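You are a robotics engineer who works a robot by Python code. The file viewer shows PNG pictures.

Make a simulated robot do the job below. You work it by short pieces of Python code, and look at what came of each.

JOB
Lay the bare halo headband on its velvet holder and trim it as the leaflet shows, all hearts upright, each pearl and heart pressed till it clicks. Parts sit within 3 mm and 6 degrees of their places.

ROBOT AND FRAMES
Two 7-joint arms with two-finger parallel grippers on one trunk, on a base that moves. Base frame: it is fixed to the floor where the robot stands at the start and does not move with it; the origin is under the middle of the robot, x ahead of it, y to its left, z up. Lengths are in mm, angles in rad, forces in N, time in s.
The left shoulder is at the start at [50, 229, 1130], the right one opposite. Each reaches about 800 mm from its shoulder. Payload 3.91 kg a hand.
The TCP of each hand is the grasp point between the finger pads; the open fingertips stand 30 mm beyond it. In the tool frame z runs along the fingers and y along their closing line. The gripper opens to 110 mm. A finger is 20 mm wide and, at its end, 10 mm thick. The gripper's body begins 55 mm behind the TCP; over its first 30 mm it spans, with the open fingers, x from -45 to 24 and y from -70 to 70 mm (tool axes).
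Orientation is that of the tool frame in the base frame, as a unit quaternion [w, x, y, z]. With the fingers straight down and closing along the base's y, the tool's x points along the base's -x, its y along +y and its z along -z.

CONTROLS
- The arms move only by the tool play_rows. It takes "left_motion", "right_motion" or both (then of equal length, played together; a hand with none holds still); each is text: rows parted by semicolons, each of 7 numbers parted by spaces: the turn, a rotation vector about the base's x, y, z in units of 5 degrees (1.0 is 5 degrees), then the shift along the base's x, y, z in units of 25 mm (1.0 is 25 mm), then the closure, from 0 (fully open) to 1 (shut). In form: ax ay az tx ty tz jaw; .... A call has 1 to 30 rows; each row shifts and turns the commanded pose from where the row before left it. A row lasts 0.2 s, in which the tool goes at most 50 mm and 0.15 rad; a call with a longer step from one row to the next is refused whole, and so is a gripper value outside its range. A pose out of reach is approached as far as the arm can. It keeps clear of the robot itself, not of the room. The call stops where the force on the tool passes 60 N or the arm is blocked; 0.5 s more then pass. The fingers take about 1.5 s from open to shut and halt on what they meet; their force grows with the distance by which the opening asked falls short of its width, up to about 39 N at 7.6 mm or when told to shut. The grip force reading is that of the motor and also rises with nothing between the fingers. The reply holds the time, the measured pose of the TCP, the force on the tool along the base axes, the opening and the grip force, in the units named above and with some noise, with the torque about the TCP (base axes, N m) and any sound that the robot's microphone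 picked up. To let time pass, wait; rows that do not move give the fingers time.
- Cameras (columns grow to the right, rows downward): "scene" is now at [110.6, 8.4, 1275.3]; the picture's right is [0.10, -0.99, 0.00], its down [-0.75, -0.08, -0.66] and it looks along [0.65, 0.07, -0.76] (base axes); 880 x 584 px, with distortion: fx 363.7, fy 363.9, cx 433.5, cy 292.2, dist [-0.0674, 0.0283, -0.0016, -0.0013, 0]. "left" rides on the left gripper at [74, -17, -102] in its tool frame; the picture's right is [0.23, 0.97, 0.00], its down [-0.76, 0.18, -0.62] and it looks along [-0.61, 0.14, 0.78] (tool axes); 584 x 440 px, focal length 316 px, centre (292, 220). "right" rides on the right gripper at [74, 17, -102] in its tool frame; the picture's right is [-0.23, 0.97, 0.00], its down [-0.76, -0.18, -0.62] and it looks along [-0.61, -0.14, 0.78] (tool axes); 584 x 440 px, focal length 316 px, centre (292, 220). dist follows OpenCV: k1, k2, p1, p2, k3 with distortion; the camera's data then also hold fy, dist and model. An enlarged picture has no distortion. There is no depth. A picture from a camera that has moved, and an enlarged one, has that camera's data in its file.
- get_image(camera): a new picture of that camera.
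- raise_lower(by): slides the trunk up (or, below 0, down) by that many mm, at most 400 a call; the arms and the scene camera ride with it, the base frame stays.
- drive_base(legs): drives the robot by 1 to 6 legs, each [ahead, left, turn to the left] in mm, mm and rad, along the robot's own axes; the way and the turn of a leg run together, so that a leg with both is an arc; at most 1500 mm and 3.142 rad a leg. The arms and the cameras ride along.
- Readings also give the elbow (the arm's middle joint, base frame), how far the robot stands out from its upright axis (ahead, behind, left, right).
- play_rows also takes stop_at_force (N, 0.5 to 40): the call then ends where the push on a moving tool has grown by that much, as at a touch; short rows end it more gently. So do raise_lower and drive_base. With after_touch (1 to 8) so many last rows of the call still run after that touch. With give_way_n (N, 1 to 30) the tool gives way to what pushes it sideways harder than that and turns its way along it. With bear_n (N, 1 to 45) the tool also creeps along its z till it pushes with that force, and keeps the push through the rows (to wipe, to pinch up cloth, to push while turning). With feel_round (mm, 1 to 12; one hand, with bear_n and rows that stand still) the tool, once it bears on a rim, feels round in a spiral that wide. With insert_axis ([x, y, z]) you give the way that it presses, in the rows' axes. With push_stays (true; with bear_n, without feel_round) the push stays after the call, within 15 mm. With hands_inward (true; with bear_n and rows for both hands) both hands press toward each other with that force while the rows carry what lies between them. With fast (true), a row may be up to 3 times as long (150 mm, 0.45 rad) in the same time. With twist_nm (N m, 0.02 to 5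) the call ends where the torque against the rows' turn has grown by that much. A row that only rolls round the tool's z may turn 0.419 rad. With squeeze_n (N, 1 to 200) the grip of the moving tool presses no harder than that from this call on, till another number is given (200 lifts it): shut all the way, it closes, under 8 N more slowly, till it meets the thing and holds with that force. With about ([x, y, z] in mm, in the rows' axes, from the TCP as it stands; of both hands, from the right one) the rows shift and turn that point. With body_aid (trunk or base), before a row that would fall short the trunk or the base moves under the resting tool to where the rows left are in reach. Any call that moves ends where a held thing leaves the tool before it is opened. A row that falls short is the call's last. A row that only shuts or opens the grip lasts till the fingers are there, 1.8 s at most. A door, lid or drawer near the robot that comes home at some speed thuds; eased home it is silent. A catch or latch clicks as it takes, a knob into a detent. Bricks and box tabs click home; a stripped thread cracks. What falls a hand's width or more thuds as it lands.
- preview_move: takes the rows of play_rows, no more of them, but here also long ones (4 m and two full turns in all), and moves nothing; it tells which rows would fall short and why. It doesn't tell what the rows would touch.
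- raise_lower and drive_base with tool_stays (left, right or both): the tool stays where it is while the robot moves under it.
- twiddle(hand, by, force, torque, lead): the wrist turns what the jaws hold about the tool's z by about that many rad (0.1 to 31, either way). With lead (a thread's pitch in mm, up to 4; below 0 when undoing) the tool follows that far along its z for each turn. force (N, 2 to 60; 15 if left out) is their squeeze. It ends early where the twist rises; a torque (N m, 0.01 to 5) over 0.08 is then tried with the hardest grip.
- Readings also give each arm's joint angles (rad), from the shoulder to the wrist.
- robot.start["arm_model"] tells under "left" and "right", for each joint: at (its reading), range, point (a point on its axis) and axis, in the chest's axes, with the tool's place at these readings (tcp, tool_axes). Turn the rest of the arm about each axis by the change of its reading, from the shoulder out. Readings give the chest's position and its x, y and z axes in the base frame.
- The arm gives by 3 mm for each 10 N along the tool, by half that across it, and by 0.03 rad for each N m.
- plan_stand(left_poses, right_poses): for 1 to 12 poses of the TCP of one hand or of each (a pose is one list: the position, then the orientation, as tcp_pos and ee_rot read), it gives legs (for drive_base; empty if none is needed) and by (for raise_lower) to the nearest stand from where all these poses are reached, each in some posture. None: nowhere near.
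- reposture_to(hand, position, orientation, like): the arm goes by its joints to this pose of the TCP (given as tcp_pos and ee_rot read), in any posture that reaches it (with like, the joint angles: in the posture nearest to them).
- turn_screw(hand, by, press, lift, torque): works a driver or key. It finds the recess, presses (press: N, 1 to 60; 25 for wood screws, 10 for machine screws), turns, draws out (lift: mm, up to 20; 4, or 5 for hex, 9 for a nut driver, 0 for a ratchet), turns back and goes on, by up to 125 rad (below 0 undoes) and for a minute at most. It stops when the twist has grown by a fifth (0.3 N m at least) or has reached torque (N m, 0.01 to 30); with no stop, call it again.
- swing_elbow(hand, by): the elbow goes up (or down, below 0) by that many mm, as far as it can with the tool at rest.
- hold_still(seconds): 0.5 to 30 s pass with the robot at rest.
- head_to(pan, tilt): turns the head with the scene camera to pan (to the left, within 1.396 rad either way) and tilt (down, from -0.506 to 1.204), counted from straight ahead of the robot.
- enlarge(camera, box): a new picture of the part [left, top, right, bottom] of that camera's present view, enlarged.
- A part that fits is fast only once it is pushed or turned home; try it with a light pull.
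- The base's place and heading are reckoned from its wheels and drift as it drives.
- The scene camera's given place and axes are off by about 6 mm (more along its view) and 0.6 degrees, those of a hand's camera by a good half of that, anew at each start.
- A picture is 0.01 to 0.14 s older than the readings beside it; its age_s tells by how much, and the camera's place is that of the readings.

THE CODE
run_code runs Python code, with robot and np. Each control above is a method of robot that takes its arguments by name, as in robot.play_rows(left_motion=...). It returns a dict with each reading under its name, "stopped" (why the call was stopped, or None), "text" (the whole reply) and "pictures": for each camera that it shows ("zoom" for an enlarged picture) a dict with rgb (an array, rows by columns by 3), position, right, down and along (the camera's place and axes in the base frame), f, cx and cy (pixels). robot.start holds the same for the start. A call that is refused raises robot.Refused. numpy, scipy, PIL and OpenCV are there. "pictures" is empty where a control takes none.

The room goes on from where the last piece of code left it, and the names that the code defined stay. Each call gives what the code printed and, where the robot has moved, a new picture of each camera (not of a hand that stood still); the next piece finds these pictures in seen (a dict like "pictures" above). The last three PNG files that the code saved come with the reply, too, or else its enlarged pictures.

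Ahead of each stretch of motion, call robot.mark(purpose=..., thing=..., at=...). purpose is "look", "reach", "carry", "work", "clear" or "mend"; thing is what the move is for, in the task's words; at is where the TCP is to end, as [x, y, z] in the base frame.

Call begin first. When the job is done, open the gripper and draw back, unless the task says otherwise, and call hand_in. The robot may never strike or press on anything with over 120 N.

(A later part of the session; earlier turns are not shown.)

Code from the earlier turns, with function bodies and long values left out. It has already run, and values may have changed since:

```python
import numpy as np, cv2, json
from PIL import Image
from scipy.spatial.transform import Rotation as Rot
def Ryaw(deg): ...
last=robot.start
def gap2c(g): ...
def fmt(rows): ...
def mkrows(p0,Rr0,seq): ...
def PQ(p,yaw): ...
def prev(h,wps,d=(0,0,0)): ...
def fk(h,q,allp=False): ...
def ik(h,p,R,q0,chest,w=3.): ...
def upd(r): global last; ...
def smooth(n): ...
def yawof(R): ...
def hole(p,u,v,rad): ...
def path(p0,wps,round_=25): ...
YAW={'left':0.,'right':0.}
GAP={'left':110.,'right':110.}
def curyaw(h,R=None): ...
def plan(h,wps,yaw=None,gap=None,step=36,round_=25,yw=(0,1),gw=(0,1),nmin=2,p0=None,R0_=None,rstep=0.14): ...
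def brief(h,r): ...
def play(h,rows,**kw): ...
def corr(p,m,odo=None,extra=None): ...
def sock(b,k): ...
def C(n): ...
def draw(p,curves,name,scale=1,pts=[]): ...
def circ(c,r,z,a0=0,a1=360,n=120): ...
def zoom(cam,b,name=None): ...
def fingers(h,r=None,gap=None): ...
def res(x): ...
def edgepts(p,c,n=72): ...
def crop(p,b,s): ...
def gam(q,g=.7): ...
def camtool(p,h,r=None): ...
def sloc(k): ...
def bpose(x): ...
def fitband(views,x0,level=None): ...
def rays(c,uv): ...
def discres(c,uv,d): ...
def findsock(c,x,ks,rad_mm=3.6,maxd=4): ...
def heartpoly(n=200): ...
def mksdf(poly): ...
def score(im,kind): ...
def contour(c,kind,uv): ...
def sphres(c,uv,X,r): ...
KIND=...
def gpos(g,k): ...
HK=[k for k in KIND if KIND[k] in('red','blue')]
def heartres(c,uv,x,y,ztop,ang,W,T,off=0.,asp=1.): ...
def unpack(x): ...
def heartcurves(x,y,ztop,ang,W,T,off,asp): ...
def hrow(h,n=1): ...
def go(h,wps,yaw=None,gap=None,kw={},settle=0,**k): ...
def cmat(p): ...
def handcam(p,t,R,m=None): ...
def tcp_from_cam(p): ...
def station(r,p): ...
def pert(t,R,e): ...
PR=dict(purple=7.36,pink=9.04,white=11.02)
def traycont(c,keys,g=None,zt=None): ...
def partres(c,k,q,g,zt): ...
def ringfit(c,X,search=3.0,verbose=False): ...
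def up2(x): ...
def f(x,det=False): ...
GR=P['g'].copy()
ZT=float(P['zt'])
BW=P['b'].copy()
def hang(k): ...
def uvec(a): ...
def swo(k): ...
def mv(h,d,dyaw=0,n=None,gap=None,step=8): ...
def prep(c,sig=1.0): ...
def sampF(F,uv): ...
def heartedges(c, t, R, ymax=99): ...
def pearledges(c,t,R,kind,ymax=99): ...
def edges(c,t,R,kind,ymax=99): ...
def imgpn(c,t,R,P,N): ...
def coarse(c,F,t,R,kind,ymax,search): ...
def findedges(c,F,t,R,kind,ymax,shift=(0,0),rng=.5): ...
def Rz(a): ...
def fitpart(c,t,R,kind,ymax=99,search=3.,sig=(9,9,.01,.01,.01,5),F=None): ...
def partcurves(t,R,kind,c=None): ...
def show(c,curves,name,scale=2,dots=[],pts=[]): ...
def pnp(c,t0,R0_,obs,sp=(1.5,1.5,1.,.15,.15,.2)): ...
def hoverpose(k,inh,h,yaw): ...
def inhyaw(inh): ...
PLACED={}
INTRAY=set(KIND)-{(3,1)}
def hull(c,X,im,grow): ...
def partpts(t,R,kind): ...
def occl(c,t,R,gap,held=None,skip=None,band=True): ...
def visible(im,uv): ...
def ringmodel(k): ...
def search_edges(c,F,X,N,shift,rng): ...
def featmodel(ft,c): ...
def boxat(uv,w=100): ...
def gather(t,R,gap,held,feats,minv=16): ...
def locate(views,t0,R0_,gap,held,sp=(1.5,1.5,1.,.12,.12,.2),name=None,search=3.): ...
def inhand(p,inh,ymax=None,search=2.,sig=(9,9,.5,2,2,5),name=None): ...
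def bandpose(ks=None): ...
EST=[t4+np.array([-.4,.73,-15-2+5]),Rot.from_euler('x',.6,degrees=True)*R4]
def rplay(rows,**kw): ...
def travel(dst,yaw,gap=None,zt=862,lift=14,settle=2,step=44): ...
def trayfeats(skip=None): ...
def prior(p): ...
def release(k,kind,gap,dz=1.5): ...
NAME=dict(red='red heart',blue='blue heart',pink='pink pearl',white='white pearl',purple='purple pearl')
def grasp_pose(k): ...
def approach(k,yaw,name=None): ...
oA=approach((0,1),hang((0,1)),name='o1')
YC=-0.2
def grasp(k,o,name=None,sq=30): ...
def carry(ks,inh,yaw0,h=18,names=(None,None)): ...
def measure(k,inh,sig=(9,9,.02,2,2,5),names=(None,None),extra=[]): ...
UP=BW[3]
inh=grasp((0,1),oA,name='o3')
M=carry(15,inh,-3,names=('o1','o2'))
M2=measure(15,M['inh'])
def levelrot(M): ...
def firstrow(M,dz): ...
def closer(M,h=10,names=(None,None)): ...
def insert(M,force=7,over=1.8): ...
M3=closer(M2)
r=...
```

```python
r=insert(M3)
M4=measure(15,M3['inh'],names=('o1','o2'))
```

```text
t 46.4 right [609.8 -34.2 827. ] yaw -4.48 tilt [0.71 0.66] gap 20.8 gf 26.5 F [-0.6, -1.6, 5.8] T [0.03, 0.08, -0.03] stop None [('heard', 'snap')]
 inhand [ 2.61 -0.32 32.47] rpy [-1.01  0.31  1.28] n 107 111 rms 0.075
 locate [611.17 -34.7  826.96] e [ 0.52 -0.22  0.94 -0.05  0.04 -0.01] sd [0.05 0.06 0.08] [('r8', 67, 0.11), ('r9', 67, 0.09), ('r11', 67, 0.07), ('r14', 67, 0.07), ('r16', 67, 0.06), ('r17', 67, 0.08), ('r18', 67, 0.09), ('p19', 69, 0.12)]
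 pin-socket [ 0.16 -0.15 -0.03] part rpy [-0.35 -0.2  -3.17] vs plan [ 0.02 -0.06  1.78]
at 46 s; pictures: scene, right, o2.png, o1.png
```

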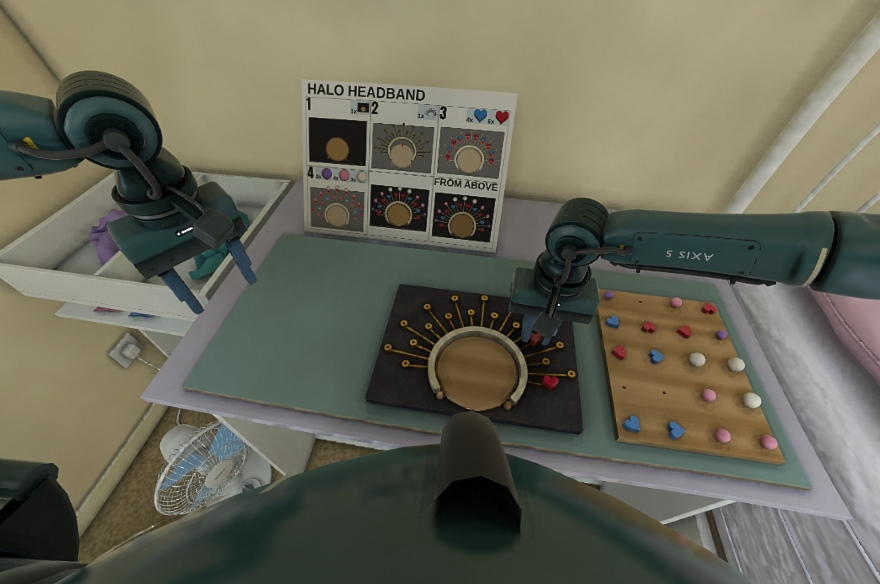

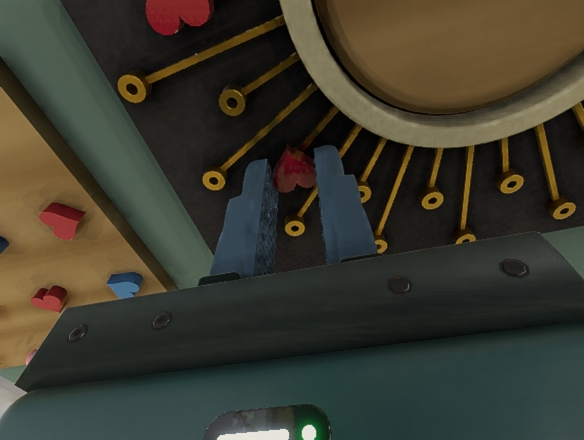

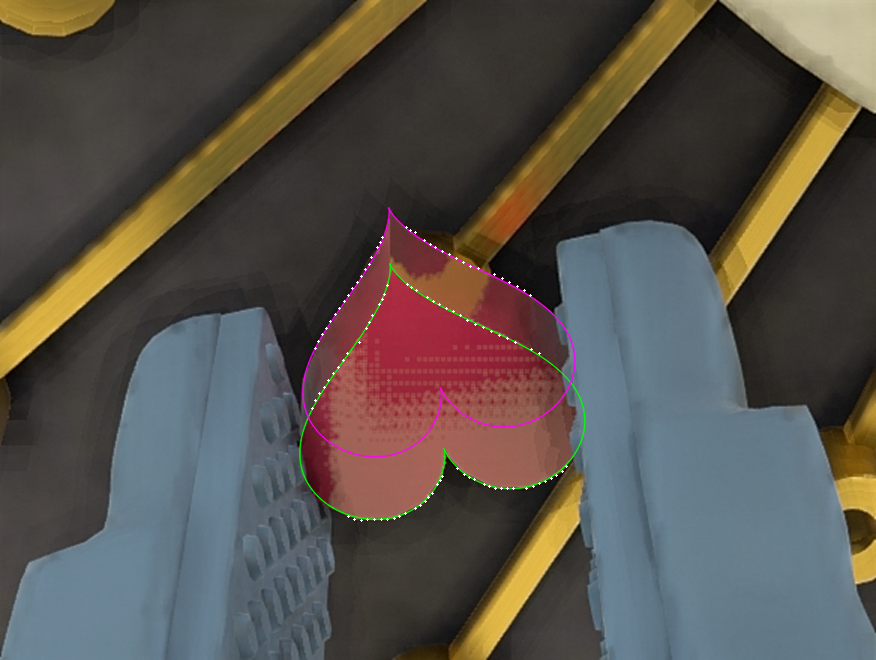

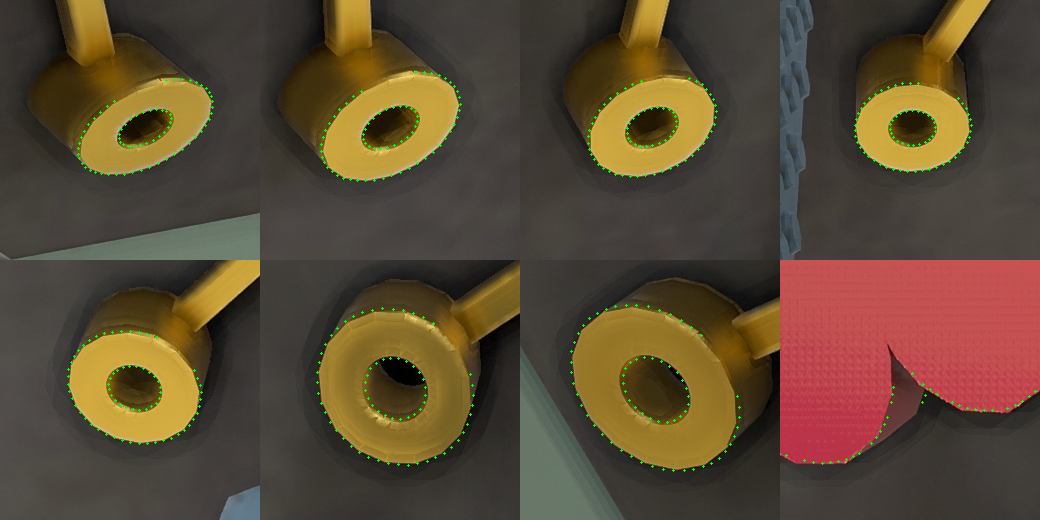

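```python
def smooth2(n):
    t=np.arange(1,n+1)/n;s=t*t*(3-2*t);return .8*s+.2*(1-(1-t)**2)*.9+.02*t
def travel(dst,yaw,gap=None,zt=862,lift=14,settle=1,step=46,tail=7):
    p,R=EST;y0=curyaw('right',R);g0=GAP['right'];g1=g0 if gap is None else gap;dst=np.array(dst,float)
    rows=[[0,0,0,0,0,lift*a/25,gap2c(g0)] for a in(.36,.64)]
    p=p+[0,0,lift];out,L=path(p,[[p[0],p[1],zt],[dst[0],dst[1],zt],dst+[0,0,tail]],24)
    nrot=int(np.ceil(np.radians(abs(yaw-y0))/.146));n=max(int(np.ceil(L[-1]*1.42/step)),nrot+1,5)
    w=np.diff(np.r_[0,smooth(n)])
    if w.max()*np.radians(abs(yaw-y0))>.147: w=np.r_[.55,np.ones(n-2),.45];w/=w.sum()
    A=np.cumsum(w);tilt=(R*Ryaw(y0).inv()).as_rotvec();seq=[]
    for i,s in enumerate(smooth2(n)):
        t=(i+1)/n;q=np.array([np.interp(s*L[-1],L,out[:,j]) for j in range(3)])
        seq.append((q,Rot.from_rotvec(tilt*(1-t))*Ryaw(y0+(yaw-y0)*A[i]),gap2c(g0+(g1-g0)*min(1,t*2))))
    rows+=mkrows(p,R,seq)+[[0,0,0,0,0,-tail*a/25,gap2c(g1)] for a in(.6,.4)];rows+=[[0]*6+[gap2c(g1)]]*min(settle,30-len(rows))
    pv=robot.preview_move(right_motion=fmt(rows[:30]))['text']
    assert 'every row is in reach' in pv and len(rows)<=30,(pv,len(rows))
    YAW['right']=yaw;r=rplay(rows);GAP['right']=g1;brief('right',r);assert not r['stopped'];return r
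release(15,'red',27)
o=approach((2,0),hang((2,0)))
assert o['n']>80 and np.abs(o['x'][:2]).max()<1
inh=grasp((2,0),o,name='o3')
M=carry(11,inh,-3,names=('o1','o2'))
```

```text
t 47.1 right [609.7 -34.2 826.8] yaw -4.48 tilt [0.71 0.66] gap 26.4 gf 0.1 F [-0.3, -0.2, 0.9] T [0.04, -0.02, 0.03] stop None []
t 50.8 right [ 606.6 -173.1  832.3] yaw -92.92 tilt [-0.08 -0.08] gap 29.8 gf 0.1 F [0.0, -0.2, 0.1] T [0.01, -0.02, -0.01] stop None []
 locate [ 605.84 -173.98  833.73] e [-0.77 -0.1   0.19 -0.   -0.06 -0.05] sd [0.07 0.07 0.08] [('t(4, 0)', 155, 0.04), ('t(2, 1)', 154, 0.05), ('t(1, 0)', 156, 0.06), ('t(4, 1)', 154, 0.06), ('t(0, 0)', 53, 0.04), ('t(1, 1)', 92, 0.06), ('t(2, 0)', 155, 0.07), ('h(0, 1)', 24, 0.15), ('h(3, 0)', 24, 0.16)]
 vs plan [-0.88  0.48 -0.9 ] yaw -0.09910208009809196  part [-0.02 -0.07 -0.    0.   -0.    0.02] 121 122
t 52.7 right [ 606.1 -174.4  811.5] yaw -92.84 tilt [ 0.08 -0.25] gap 20.5 gf 26.7 F [0.6, -1.7, 0.0] T [0.02, 0.01, -0.03] stop None []
 locate [ 606.56 -174.5   812.04] e [ 0.  0.  0. -0.  0. -0.] sd [0.12 0.11 0.16] [('t(4, 0)', 88, 0.11), ('t(2, 1)', 70, 0.1), ('t(1, 0)', 137, 0.16), ('t(4, 1)', 83, 0.17), ('t(1, 1)', 93, 0.13), ('h(0, 1)', 16, 0.15), ('h(3, 0)', 20, 0.08)]
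 vs plan [-0.31 -0.01 -0.59] hole in tool [ 1.62  0.13 31.01]
 inhand [ 1.68  0.03 31.02] rpy [0.19 0.87 0.01] n 107 112 rms 0.081
t 56.2 right [654.9  27.8 844.1] yaw -2.86 tilt [ 0.22 -0.23] gap 20.5 gf 26.8 F [-0.1, -1.7, 0.7] T [0.01, 0.03, 0.0] stop None []
 inhand [ 1.64 -0.02 31.02] rpy [-0.01  0.72 -0.05] n 111 112 rms 0.061
 locate [655.31  28.8  844.24] e [ 0.82 -0.01  0.81 -0.11  0.06  0.04] sd [0.07 0.06 0.05] [('r5', 39, 0.13), ('r6', 67, 0.09), ('r7', 67, 0.1), ('r8', 67, 0.05), ('r9', 67, 0.06), ('r11', 45, 0.07), ('r13', 67, 0.07), ('r14', 67, 0.06), ('r16', 67, 0.11), ('r17', 66, 0.13), ('p15', 138, 0.12)]
 pin-socket [ 1.04 -0.72 18.72] part rpy [-0.3   0.64 -3.04] vs plan [ 1.01 -0.48  0.73]
at 56 s; pictures: scene, right, o3.png, o2.png, o1.png
```

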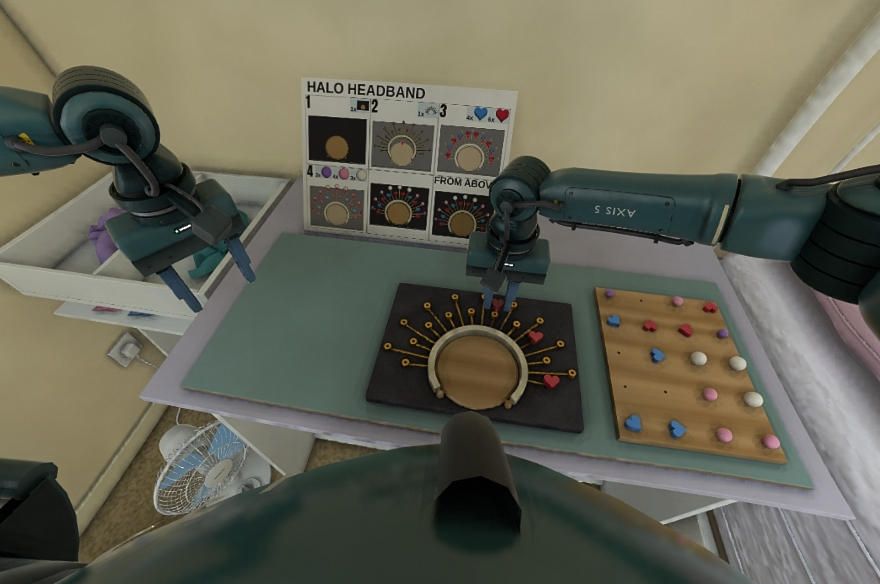

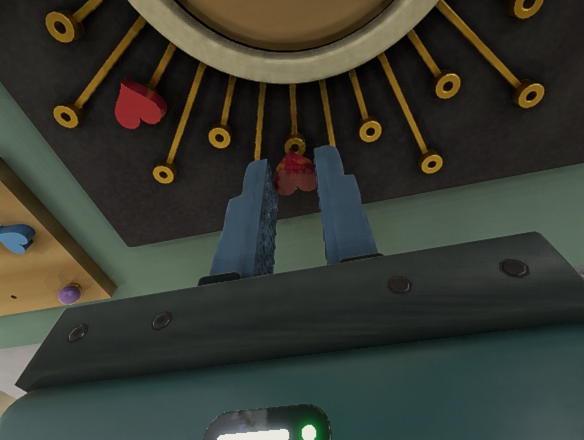

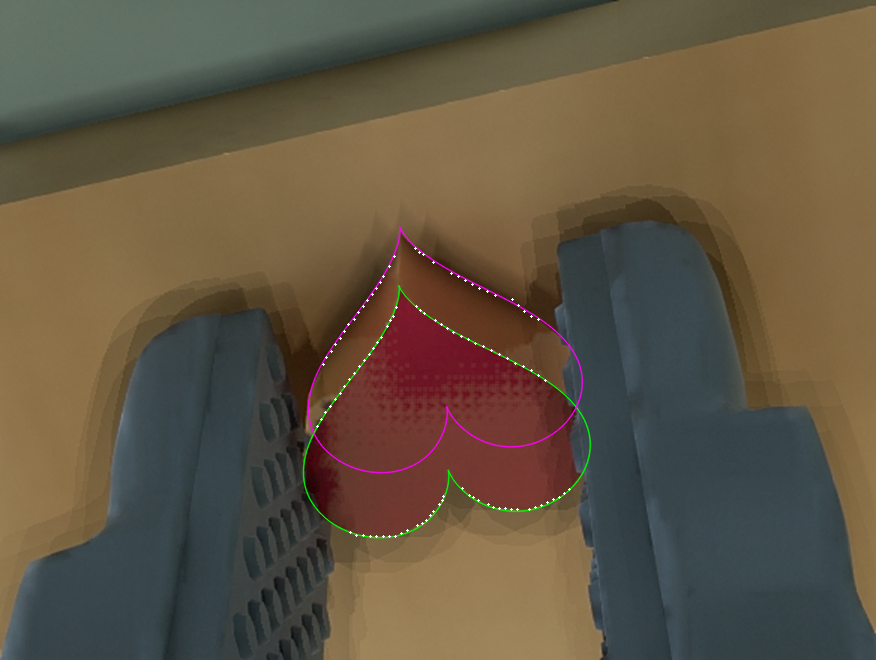

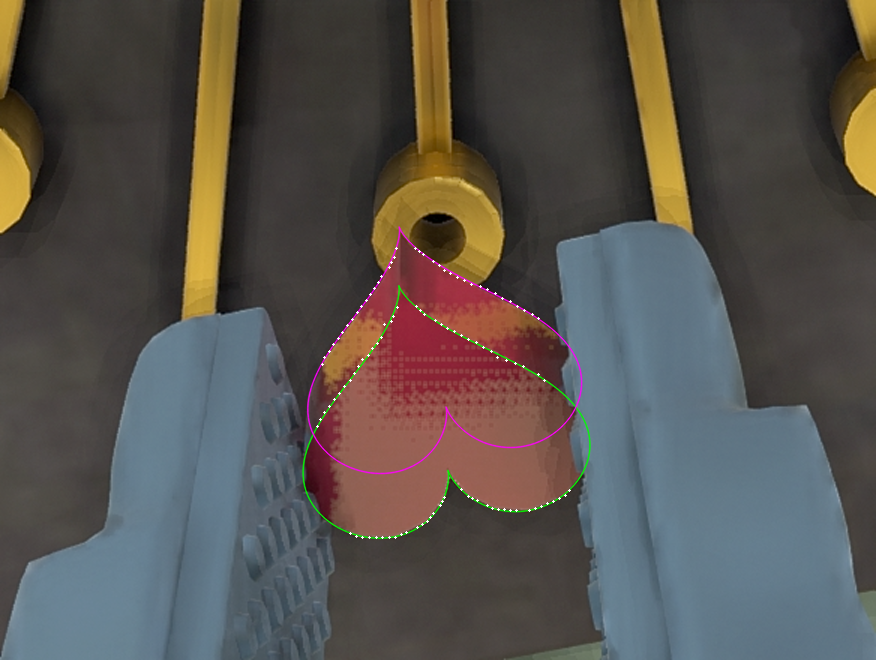

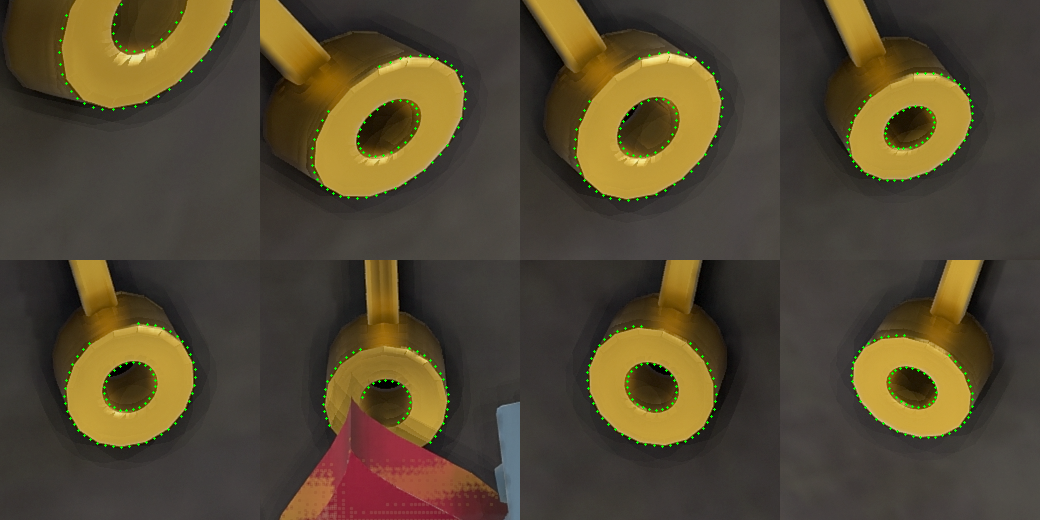

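```python
import scipy.optimize as _so
def least_squares(f,x0,**k):
    x0=np.array(x0,float);s=_so.least_squares(lambda d:f(x0+d),np.zeros(len(x0)),**k) if 'bounds' not in k else None
    if s is None: return _so.least_squares(f,x0,**k)
    s.x=s.x+x0;return s
pf=zoom('right',[235,110,355,215]);a=inhand(pf,M['inh'],sig=(9,9,3,2,2,5))
def place(M,names=('o1','o2')):
    M=closer(M)
    if np.hypot(*M['err'][:2])>1.6: print('TOO FAR');return M,False
    r=insert(M)
    M=measure(M['k'],M['inh'],names=names)
    ok='snap' in str(r.get('heard')) and abs(M['err'][2])<1.0;print('OK' if ok else 'NOT OK');return M,ok
print('depth by size',a['t'][2]+.75)
if abs(a['t'][2]+.75-M['inh']['t'][2])<.8: M,ok=place(M)
```

```text
inhand [ 1.57 -0.04 31.14] rpy [-0.03  0.66 -0.06] n 111 112 rms 0.060
depth by size 31.886322110755934
at 56 s; pictures: 255_zoom.png
```

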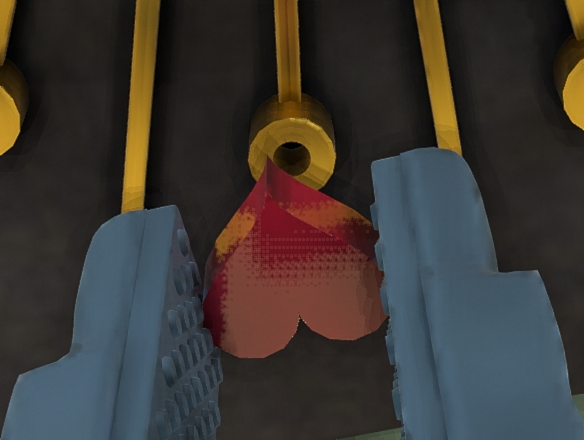

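```python
a['t'][2]=31.8;a=inhand(pf,a,sig=(9,9,.02,2,2,5))
M['inh']=a;M['err']=M['t']+M['R'].apply(a['t']+a['R'].apply([0,0,-4]))-swo(11)+[0,0,4];print(M['err'])
M,ok=place(M)
```

```text
inhand [ 1.18 -0.13 31.8 ] rpy [-0.12  0.43 -0.07] n 111 112 rms 0.067
[ 1.51 -0.86 17.95]
t 57.2 right [653.6  28.9 837.3] yaw -3.21 tilt [0.46 0.1 ] gap 20.5 gf 26.7 F [-0.1, 0.4, 0.2] T [-0.01, -0.01, -0.03] stop None []
 inhand [ 1.18 -0.1  31.79] rpy [0.15 0.46 0.06] n 110 112 rms 0.062
 locate [653.1   29.45 836.34] e [-0.49  0.19 -0.    0.03  0.09  0.03] sd [0.06 0.06 0.05] [('r5', 53, 0.14), ('r6', 67, 0.1), ('r7', 67, 0.09), ('r8', 67, 0.07), ('r9', 67, 0.07), ('r13', 67, 0.07), ('r14', 67, 0.06), ('r16', 65, 0.1), ('r17', 67, 0.13), ('p15', 138, 0.11)]
 pin-socket [-0.58  0.07 10.04] part rpy [ 0.22  0.2  -3.  ] vs plan [-0.57 -0.06  0.04]
t 58.6 right [653.4  29.2 826.3] yaw -3.09 tilt [ 0.23 -0.01] gap 20.5 gf 26.7 F [-1.6, -1.2, 5.6] T [-0.02, 0.07, 0.0] stop None [('heard', 'snap')]
 inhand [ 1.2  -0.15 31.79] rpy [-0.13  0.57  0.04] n 110 112 rms 0.074
 locate [653.87  29.41 826.27] e [0.51 0.14 1.02 0.02 0.07 0.05] sd [0.05 0.05 0.04] [('r5', 50, 0.13), ('r6', 59, 0.1), ('r7', 65, 0.11), ('r8', 67, 0.08), ('r9', 67, 0.06), ('r13', 67, 0.08), ('r14', 66, 0.07), ('r16', 66, 0.09), ('r17', 67, 0.14), ('p15', 139, 0.11)]
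 pin-socket [ 0.15 -0.09 -0.03] part rpy [-0.14  0.32 -3.02] vs plan [ 0.27 -0.06  1.77]
OK
at 59 s; pictures: scene, right, o2.png, o1.png
```

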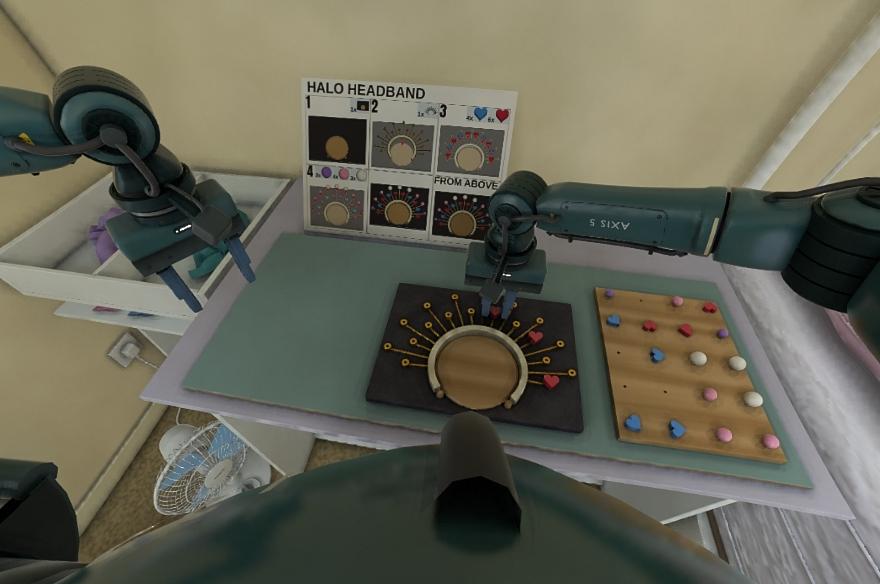

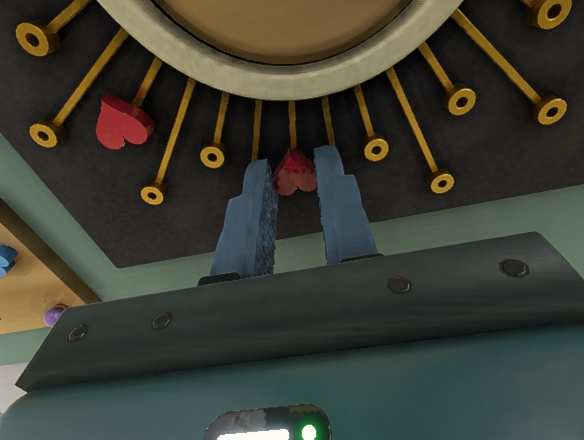

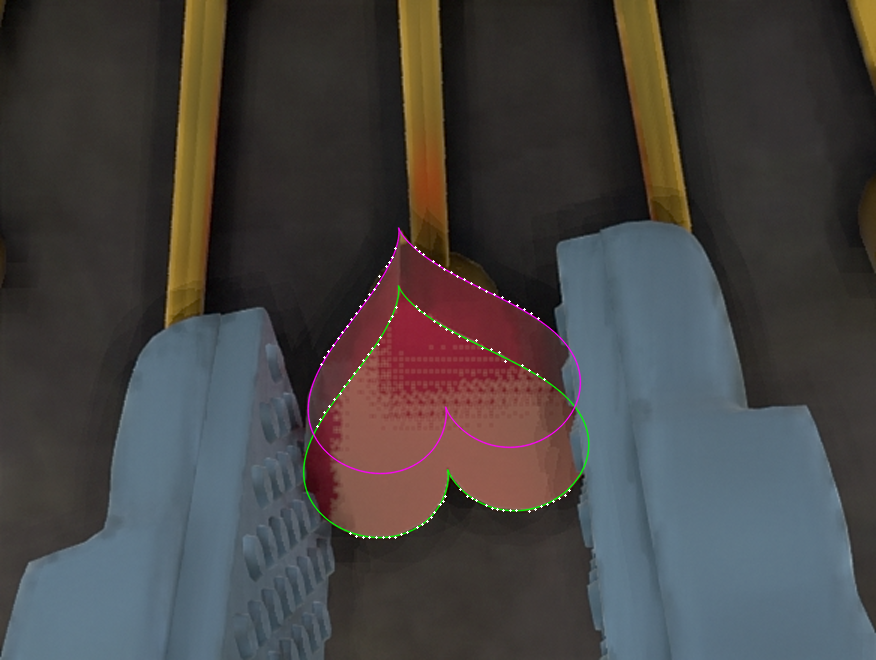

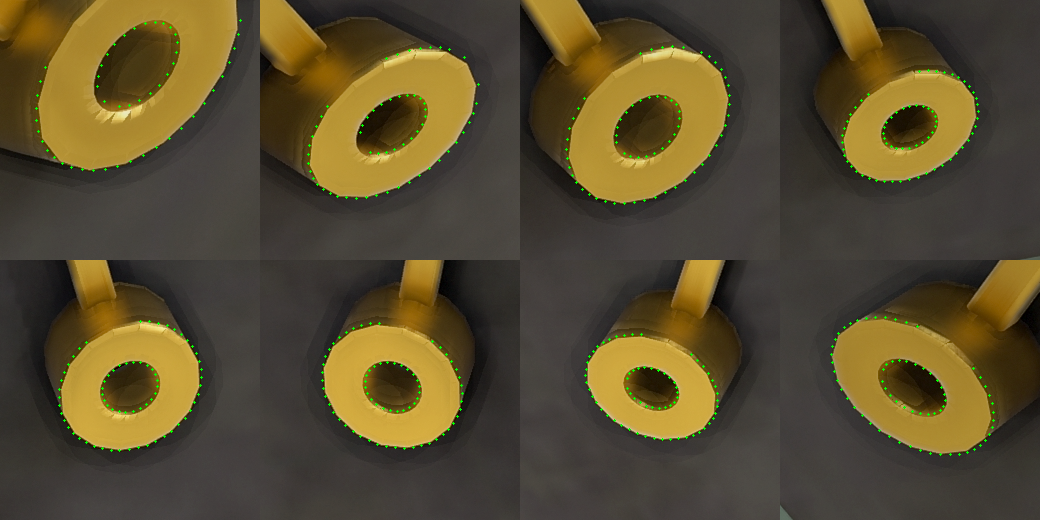

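```python
def width(kind): return 21.5 if kind in('red','blue') else 2*PR[kind]
def fetch(kt,ks,ypick,yplace):
    global M,ok,inh
    assert ok;ok=False
    release(M['k'],M['inh']['kind'],width(M['inh']['kind'])+5.5)
    o=approach(kt,ypick)
    assert o['n']>.6*o['tot'] and np.abs(o['x'][:2]).max()<1.2
    inh=grasp(kt,o,name='o3')
    assert abs(last['right_finger_gap']-width(KIND[kt]))<2.5
    M=carry(ks,inh,yplace,names=('o1','o2'))
    assert np.hypot(*M['err'][:2])<3.5 and np.linalg.norm(M['inh']['t']-inh['t'])<.6
def small(n):
    im=Image.open(n+'.png');im.resize((im.width*2//3,im.height*2//3),Image.LANCZOS).save(n+'.png')
def cycle(kt,ks,ypick,yplace):
    global M,ok
    fetch(kt,ks,ypick,yplace);M,ok=place(M)
    for n in('o3','o1','o2'): small(n)
cycle((1,2),9,hang((1,2)),-3)
```

```text
t 59.3 right [653.1  29.3 824.7] yaw -2.98 tilt [ 0.34 -0.01] gap 26.5 gf 0.0 F [0.3, -0.9, -0.7] T [0.0, -0.01, -0.01] stop None []
t 62.8 right [ 659.9 -297.9  834. ] yaw -92.75 tilt [-0.08  0.08] gap 30.9 gf 0.0 F [-0.1, 0.3, -1.2] T [0.0, 0.0, 0.01] stop None []
 locate [ 661.06 -297.21  834.34] e [ 0.51  0.49  0.18  0.07  0.03 -0.03] sd [0.06 0.08 0.1 ] [('t(1, 2)', 155, 0.07), ('t(2, 1)', 157, 0.06), ('t(4, 3)', 45, 0.07), ('t(0, 2)', 64, 0.13), ('t(2, 2)', 57, 0.12), ('t(3, 2)', 49, 0.12), ('t(1, 3)', 52, 0.08), ('t(1, 1)', 89, 0.07), ('t(0, 3)', 82, 0.04), ('t(3, 3)', 50, 0.07), ('h(3, 1)', 24, 0.16)]
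 vs plan [ 0.32  0.06 -0.29] yaw 0.025399829109900907  part [ 0.   -0.04 -0.    0.    0.    0.02] 121 121
t 64.7 right [ 661.7 -298.   811.3] yaw -92.68 tilt [-0.08  0.08] gap 20.8 gf 27.4 F [-1.0, -0.6, 0.2] T [-0.01, -0.01, -0.04] stop None []
 locate [ 661.23 -298.42  812.07] e [-0.02 -0.28  0.16  0.05  0.02 -0.01] sd [0.06 0.07 0.09] [('t(2, 1)', 157, 0.04), ('t(0, 2)', 59, 0.13), ('t(2, 2)', 54, 0.08), ('t(3, 2)', 48, 0.09), ('t(1, 1)', 89, 0.05), ('t(0, 3)', 104, 0.05)]
 vs plan [ 0.25 -1.02 -0.56] hole in tool [ 2.55 -0.46 31.05]
 inhand [ 2.59 -0.05 31.05] rpy [ 0.29  0.09 -0.37] n 110 111 rms 0.057
t 68.4 right [657.4  69.  841.4] yaw -2.64 tilt [0.35 0.11] gap 20.8 gf 27.4 F [0.3, 0.0, -0.2] T [-0.03, 0.01, 0.01] stop None []
 inhand [ 2.63 -0.07 31.05] rpy [ 0.15  0.37 -0.45] n 109 112 rms 0.076
 locate [656.81  68.4  842.69] e [-0.26 -0.25  0.11  0.09 -0.09 -0.02] sd [0.08 0.07 0.06] [('r4', 34, 0.1), ('r5', 67, 0.1), ('r6', 67, 0.09), ('r7', 67, 0.08), ('r9', 32, 0.07), ('r12', 67, 0.07), ('r13', 67, 0.09), ('r14', 64, 0.07), ('p15', 141, 0.11), ('p11', 109, 0.11)]
 pin-socket [-0.38 -0.16 17.12] part rpy [ 0.31  0.04 -3.13] vs plan [-0.52 -0.24 -0.87]
t 69.1 right [656.4  70.6 836.7] yaw -2.64 tilt [0.35 0.11] gap 20.8 gf 27.3 F [-0.5, 0.4, -1.1] T [0.04, -0.04, 0.04] stop None []
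 inhand [ 2.63 -0.06 31.05] rpy [ 0.22  0.35 -0.32] n 110 111 rms 0.065
 locate [657.41  69.58 835.95] e [ 0.43  0.35 -0.07  0.04 -0.03 -0.01] sd [0.07 0.07 0.06] [('r4', 35, 0.11), ('r5', 67, 0.11), ('r6', 67, 0.08), ('r7', 67, 0.08), ('r12', 67, 0.04), ('r13', 67, 0.1), ('r14', 64, 0.07), ('p15', 144, 0.08), ('p11', 108, 0.11)]
 pin-socket [ 0.27  1.04 10.39] part rpy [ 0.37 -0.04 -2.98] vs plan [0.23 0.91 0.39]
t 70.6 right [656.4  68.  825.5] yaw -2.86 tilt [ 0.45 -0.36] gap 20.8 gf 27.2 F [0.1, 0.5, 1.3] T [0.02, 0.09, -0.01] stop None [('heard', 'snap')]
 inhand [ 2.65 -0.07 31.04] rpy [ 0.3   0.73 -0.3 ] n 108 112 rms 0.075
 locate [657.26  68.81 825.6 ] e [ 0.14  0.36  1.01 -0.08  0.    0.21] sd [0.05 0.06 0.06] [('r4', 37, 0.12), ('r5', 59, 0.11), ('r6', 65, 0.1), ('r7', 67, 0.08), ('r12', 67, 0.05), ('r13', 66, 0.11), ('r14', 64, 0.09), ('p15', 147, 0.07), ('p11', 92, 0.12)]
 pin-socket [ 0.08 -0.02  0.03] part rpy [-0.01  0.3  -2.83] vs plan [0.1  0.14 1.83]
OK
at 71 s; pictures: scene, right, o3.png, o1.png, o2.png
```

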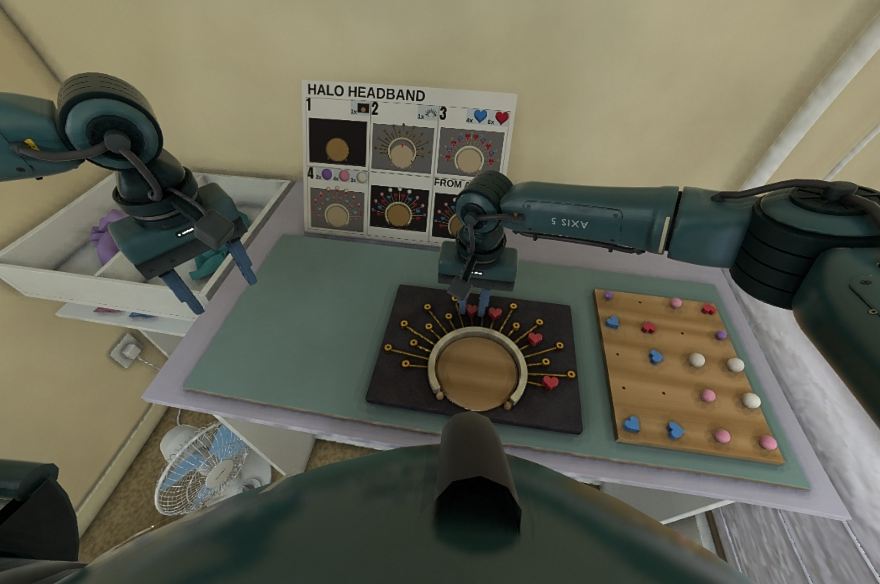

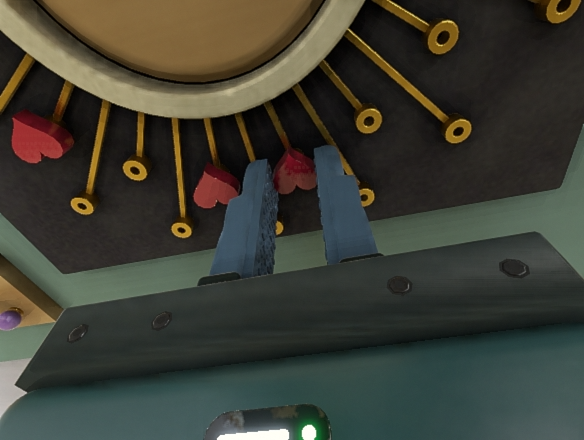

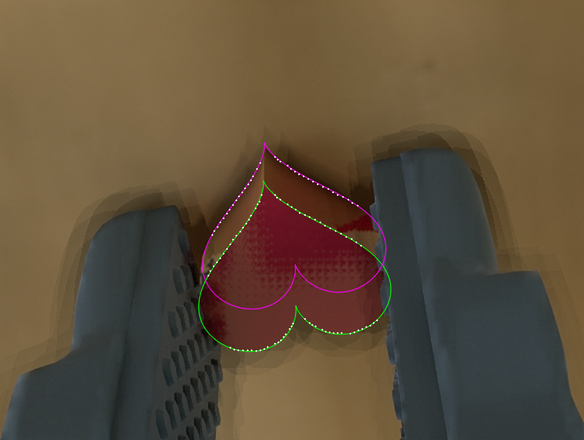

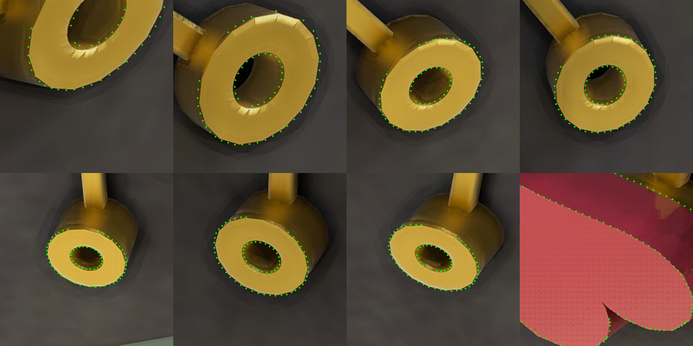

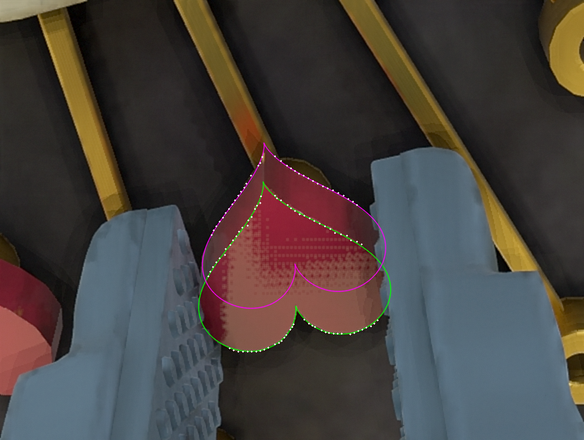

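```python
fetch((4,0),17,hang((4,0)),-3)
for n in('o3','o1','o2'): small(n)
```

```text
t 71.3 right [656.4  68.2 826.8] yaw -2.86 tilt [ 0.45 -0.36] gap 26.6 gf 0.0 F [0.5, -0.3, 0.0] T [0.02, 0.01, 0.03] stop None []
t 74.5 right [ 488.1 -166.2  835.6] yaw 37.09 tilt [ 0.15 -0.43] gap 31.0 gf 0.0 F [0.0, -0.4, 0.7] T [0.01, -0.02, -0.02] stop None []
 locate [ 487.96 -167.04  835.75] e [-0.12 -0.44  0.69 -0.16  0.12 -0.06] sd [0.08 0.1  0.17] [('t(4, 0)', 155, 0.03), ('t(2, 1)', 157, 0.05), ('t(2, 2)', 49, 0.13), ('t(3, 2)', 52, 0.14), ('t(4, 1)', 154, 0.05), ('t(1, 1)', 17, 0.1), ('t(4, 2)', 55, 0.11), ('h(1, 2)', 24, 0.12), ('h(3, 1)', 22, 0.11)]
 vs plan [-0.17 -0.89  1.12] yaw -0.13868724449913827  part [ 0.02 -0.04  0.   -0.    0.    0.04] 121 121
t 76.3 right [ 488.  -165.7  811.3] yaw 37.56 tilt [ 0.18 -0.54] gap 20.9 gf 26.5 F [0.1, -0.2, 0.2] T [-0.01, -0.03, 0.01] stop None []
 locate [ 488.03 -166.16  812.18] e [-0.03 -0.16  0.51  0.01  0.01  0.05] sd [0.14 0.11 0.3 ] [('t(2, 1)', 125, 0.07), ('t(2, 2)', 19, 0.08), ('t(3, 2)', 18, 0.1), ('t(4, 1)', 161, 0.04), ('h(1, 2)', 21, 0.09), ('h(3, 1)', 24, 0.13)]
 vs plan [-0.02 -0.39 -0.44] hole in tool [ 1.26  0.2  31.16]
 inhand [ 1.43 -0.   31.16] rpy [ 0.37  0.01 -0.14] n 111 111 rms 0.052
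t 78.6 right [575.8 -49.5 842.1] yaw -2.64 tilt [0.35 0.11] gap 20.9 gf 27.1 F [-0.2, -0.7, 1.0] T [0.02, -0.03, 0.02] stop None []
 inhand [ 1.48  0.01 31.16] rpy [ 0.49  0.46 -0.13] n 106 112 rms 0.054
 locate [575.24 -49.68 842.58] e [ 0.34  0.24 -0.11 -0.08  0.02  0.18] sd [0.1  0.11 0.18] [('r17', 38, 0.07), ('r18', 67, 0.06), ('p19', 126, 0.12), ('p11', 100, 0.05), ('p9', 86, 0.05)]
 pin-socket [ 1.12  0.72 16.91] part rpy [ 0.47  0.28 -2.7 ] vs plan [ 1.09  0.7  -1.08]
at 79 s; pictures: scene, right, o3.png, o1.png, o2.png
```

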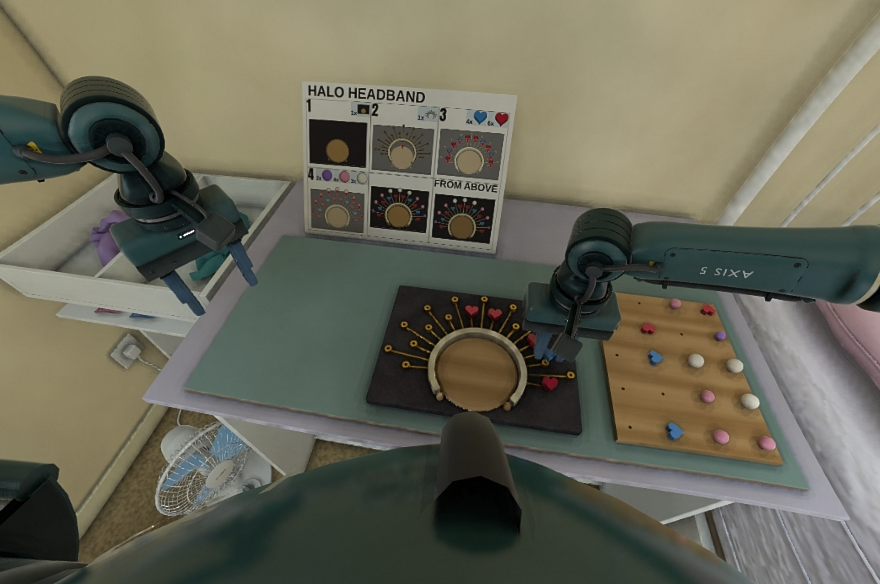

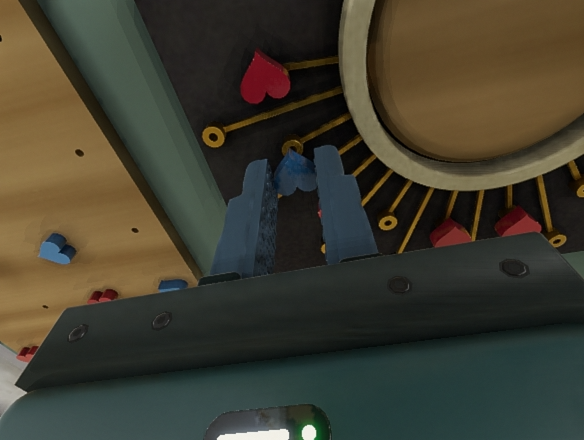

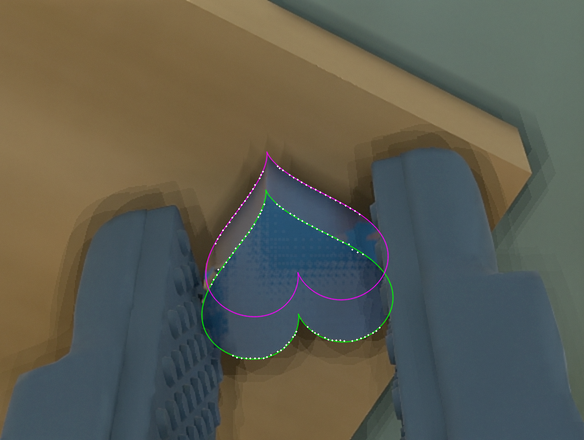

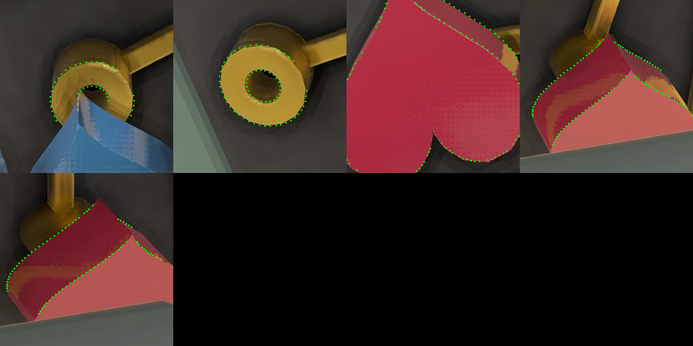

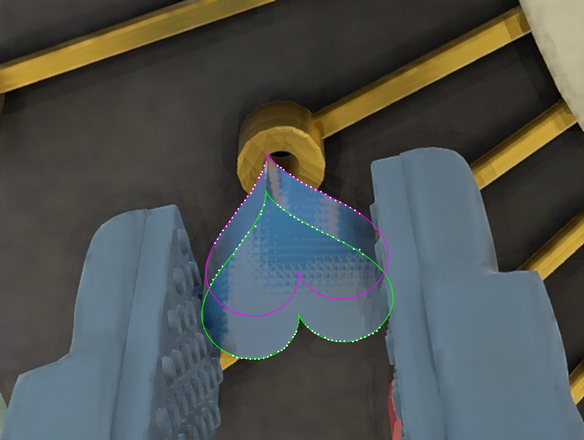

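```python
M,ok=place(M)
for n in('o1','o2'): small(n)
```

```text
t 79.4 right [571.7 -50.6 835.7] yaw -3.21 tilt [ 0.34 -0.01] gap 20.9 gf 27.8 F [0.2, -0.4, -0.3] T [0.02, 0.02, 0.03] stop None []
 inhand [ 1.46  0.04 31.16] rpy [0.82 0.43 0.1 ] n 107 111 rms 0.061
 locate [572.89 -50.76 835.3 ] e [-0.3  -0.2  -0.18 -0.05  0.01  0.07] sd [0.1  0.12 0.2 ] [('r18', 67, 0.08), ('p19', 128, 0.09), ('p11', 58, 0.05), ('p9', 49, 0.02)]
 pin-socket [-1.15 -0.37  9.63] part rpy [ 0.69  0.14 -2.97] vs plan [-1.13 -0.53 -0.37]
t 80.8 right [573.1 -51.3 826.2] yaw -3.21 tilt [ 0.33 -0.47] gap 20.9 gf 27.5 F [-0.2, -0.2, 3.5] T [-0.02, 0.1, -0.02] stop None [('heard', 'snap')]
 inhand [ 1.46  0.01 31.16] rpy [ 0.56  0.3  -0.13] n 110 111 rms 0.054
 locate [573.87 -50.09 826.25] e [ 0.22  0.67  1.42 -0.04 -0.01  0.07] sd [0.18 0.16 0.38] [('r18', 67, 0.07), ('p19', 131, 0.12)]
 pin-socket [-0.13  0.02  0.58] part rpy [ 0.04 -0.05 -3.3 ] vs plan [-0.13  0.05  2.38]
OK
at 81 s; pictures: scene, right, o1.png, o2.png
```

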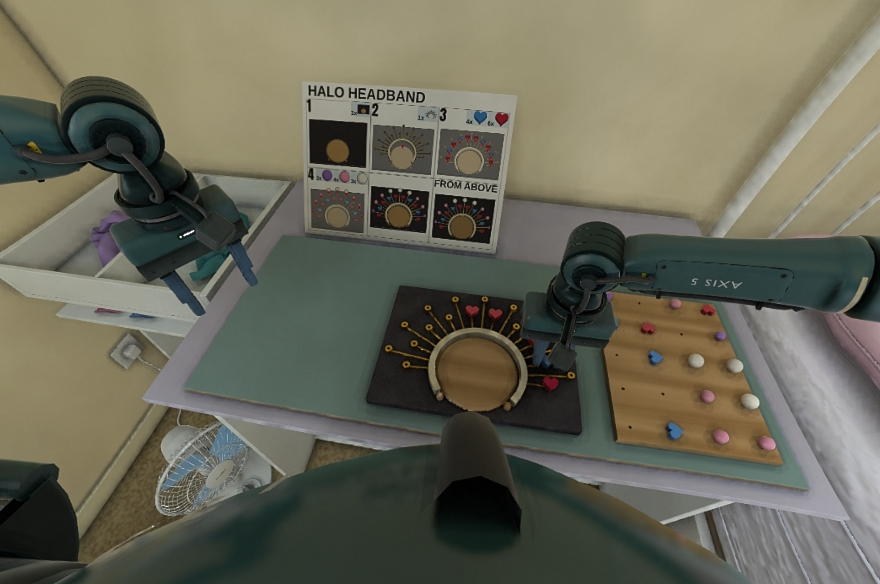

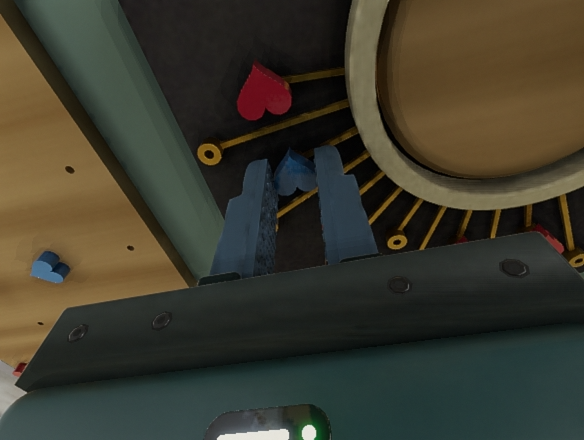

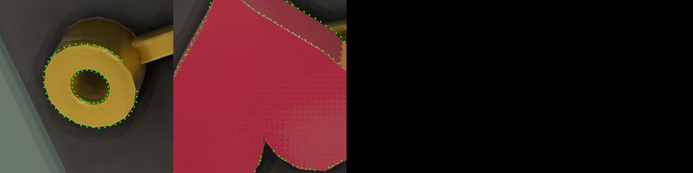

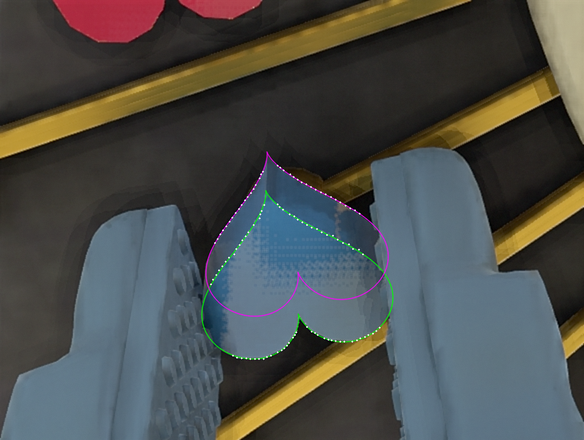

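```python
fetch((1,1),5,hang((1,1))-180,-183)
for n in('o3','o1','o2'): small(n)
```

```text
t 81.5 right [574.6 -50.7 824.7] yaw -3.32 tilt [ 0.22 -0.46] gap 26.7 gf 0.0 F [-0.6, 0.5, -0.5] T [-0.03, -0.01, 0.02] stop None []
t 84.3 right [ 662.  -235.5  834.8] yaw -3.21 tilt [ 0.23 -0.12] gap 30.7 gf 0.0 F [0.2, -0.5, 0.1] T [-0.01, 0.04, -0.05] stop None []
 locate [ 662.34 -235.96  834.85] e [ 0.02 -0.28  0.4   0.03  0.07 -0.08] sd [0.08 0.07 0.1 ] [('t(2, 1)', 97, 0.04), ('t(2, 2)', 71, 0.14), ('t(1, 0)', 156, 0.04), ('t(1, 3)', 51, 0.03), ('t(0, 0)', 26, 0.03), ('t(1, 1)', 155, 0.06), ('t(0, 3)', 152, 0.05), ('t(2, 3)', 20, 0.07), ('h(0, 1)', 24, 0.17), ('h(1, 2)', 24, 0.17)]
 vs plan [ 0.07 -0.19  0.22] yaw -0.3002761588320495  part [-0.08 -0.04 -0.   -0.   -0.   -0.13] 119 120
t 86.2 right [ 661.2 -235.3  812.6] yaw -2.75 tilt [ 0.11 -0.  ] gap 20.7 gf 27.1 F [0.1, 0.7, 0.1] T [-0.02, -0.01, 0.01] stop None []
 locate [ 662.19 -235.69  812.57] e [0.25 0.03 0.03 0.01 0.08 0.12] sd [0.07 0.06 0.1 ] [('t(2, 1)', 106, 0.03), ('t(2, 2)', 62, 0.14), ('t(1, 0)', 156, 0.05), ('t(1, 3)', 50, 0.04), ('t(0, 3)', 95, 0.07), ('h(0, 1)', 24, 0.14), ('h(1, 2)', 24, 0.15)]
 vs plan [ 0.01 -0.11 -0.06] hole in tool [-1.58 -0.06 31.54]
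 inhand [-1.61 -0.09 31.55] rpy [   0.01   -0.02 -179.97] n 107 110 rms 0.067
t 92.0 right [619.1 136.6 845. ] yaw -182.98 tilt [ 0.11 -0.12] gap 20.7 gf 27.0 F [-0.3, -0.1, 0.4] T [0.03, 0.01, -0.01] stop None []
 inhand [-1.64 -0.03 31.55] rpy [ -0.5    0.03 179.92] n 106 110 rms 0.077
 locate [618.72 137.63 844.27] e [-0.76  0.97 -0.03 -0.03 -0.06  0.28] sd [0.06 0.09 0.09] [('r1', 67, 0.1), ('r3', 33, 0.1), ('r4', 67, 0.11), ('r5', 39, 0.09), ('r6', 67, 0.11), ('r7', 67, 0.09), ('p11', 94, 0.06), ('p9', 140, 0.07)]
 pin-socket [-0.75  0.87 18.22] part rpy [-0.59 -0.05 -2.78] vs plan [-0.76  1.02  0.22]
at 92 s; pictures: scene, right, o3.png, o1.png, o2.png
```

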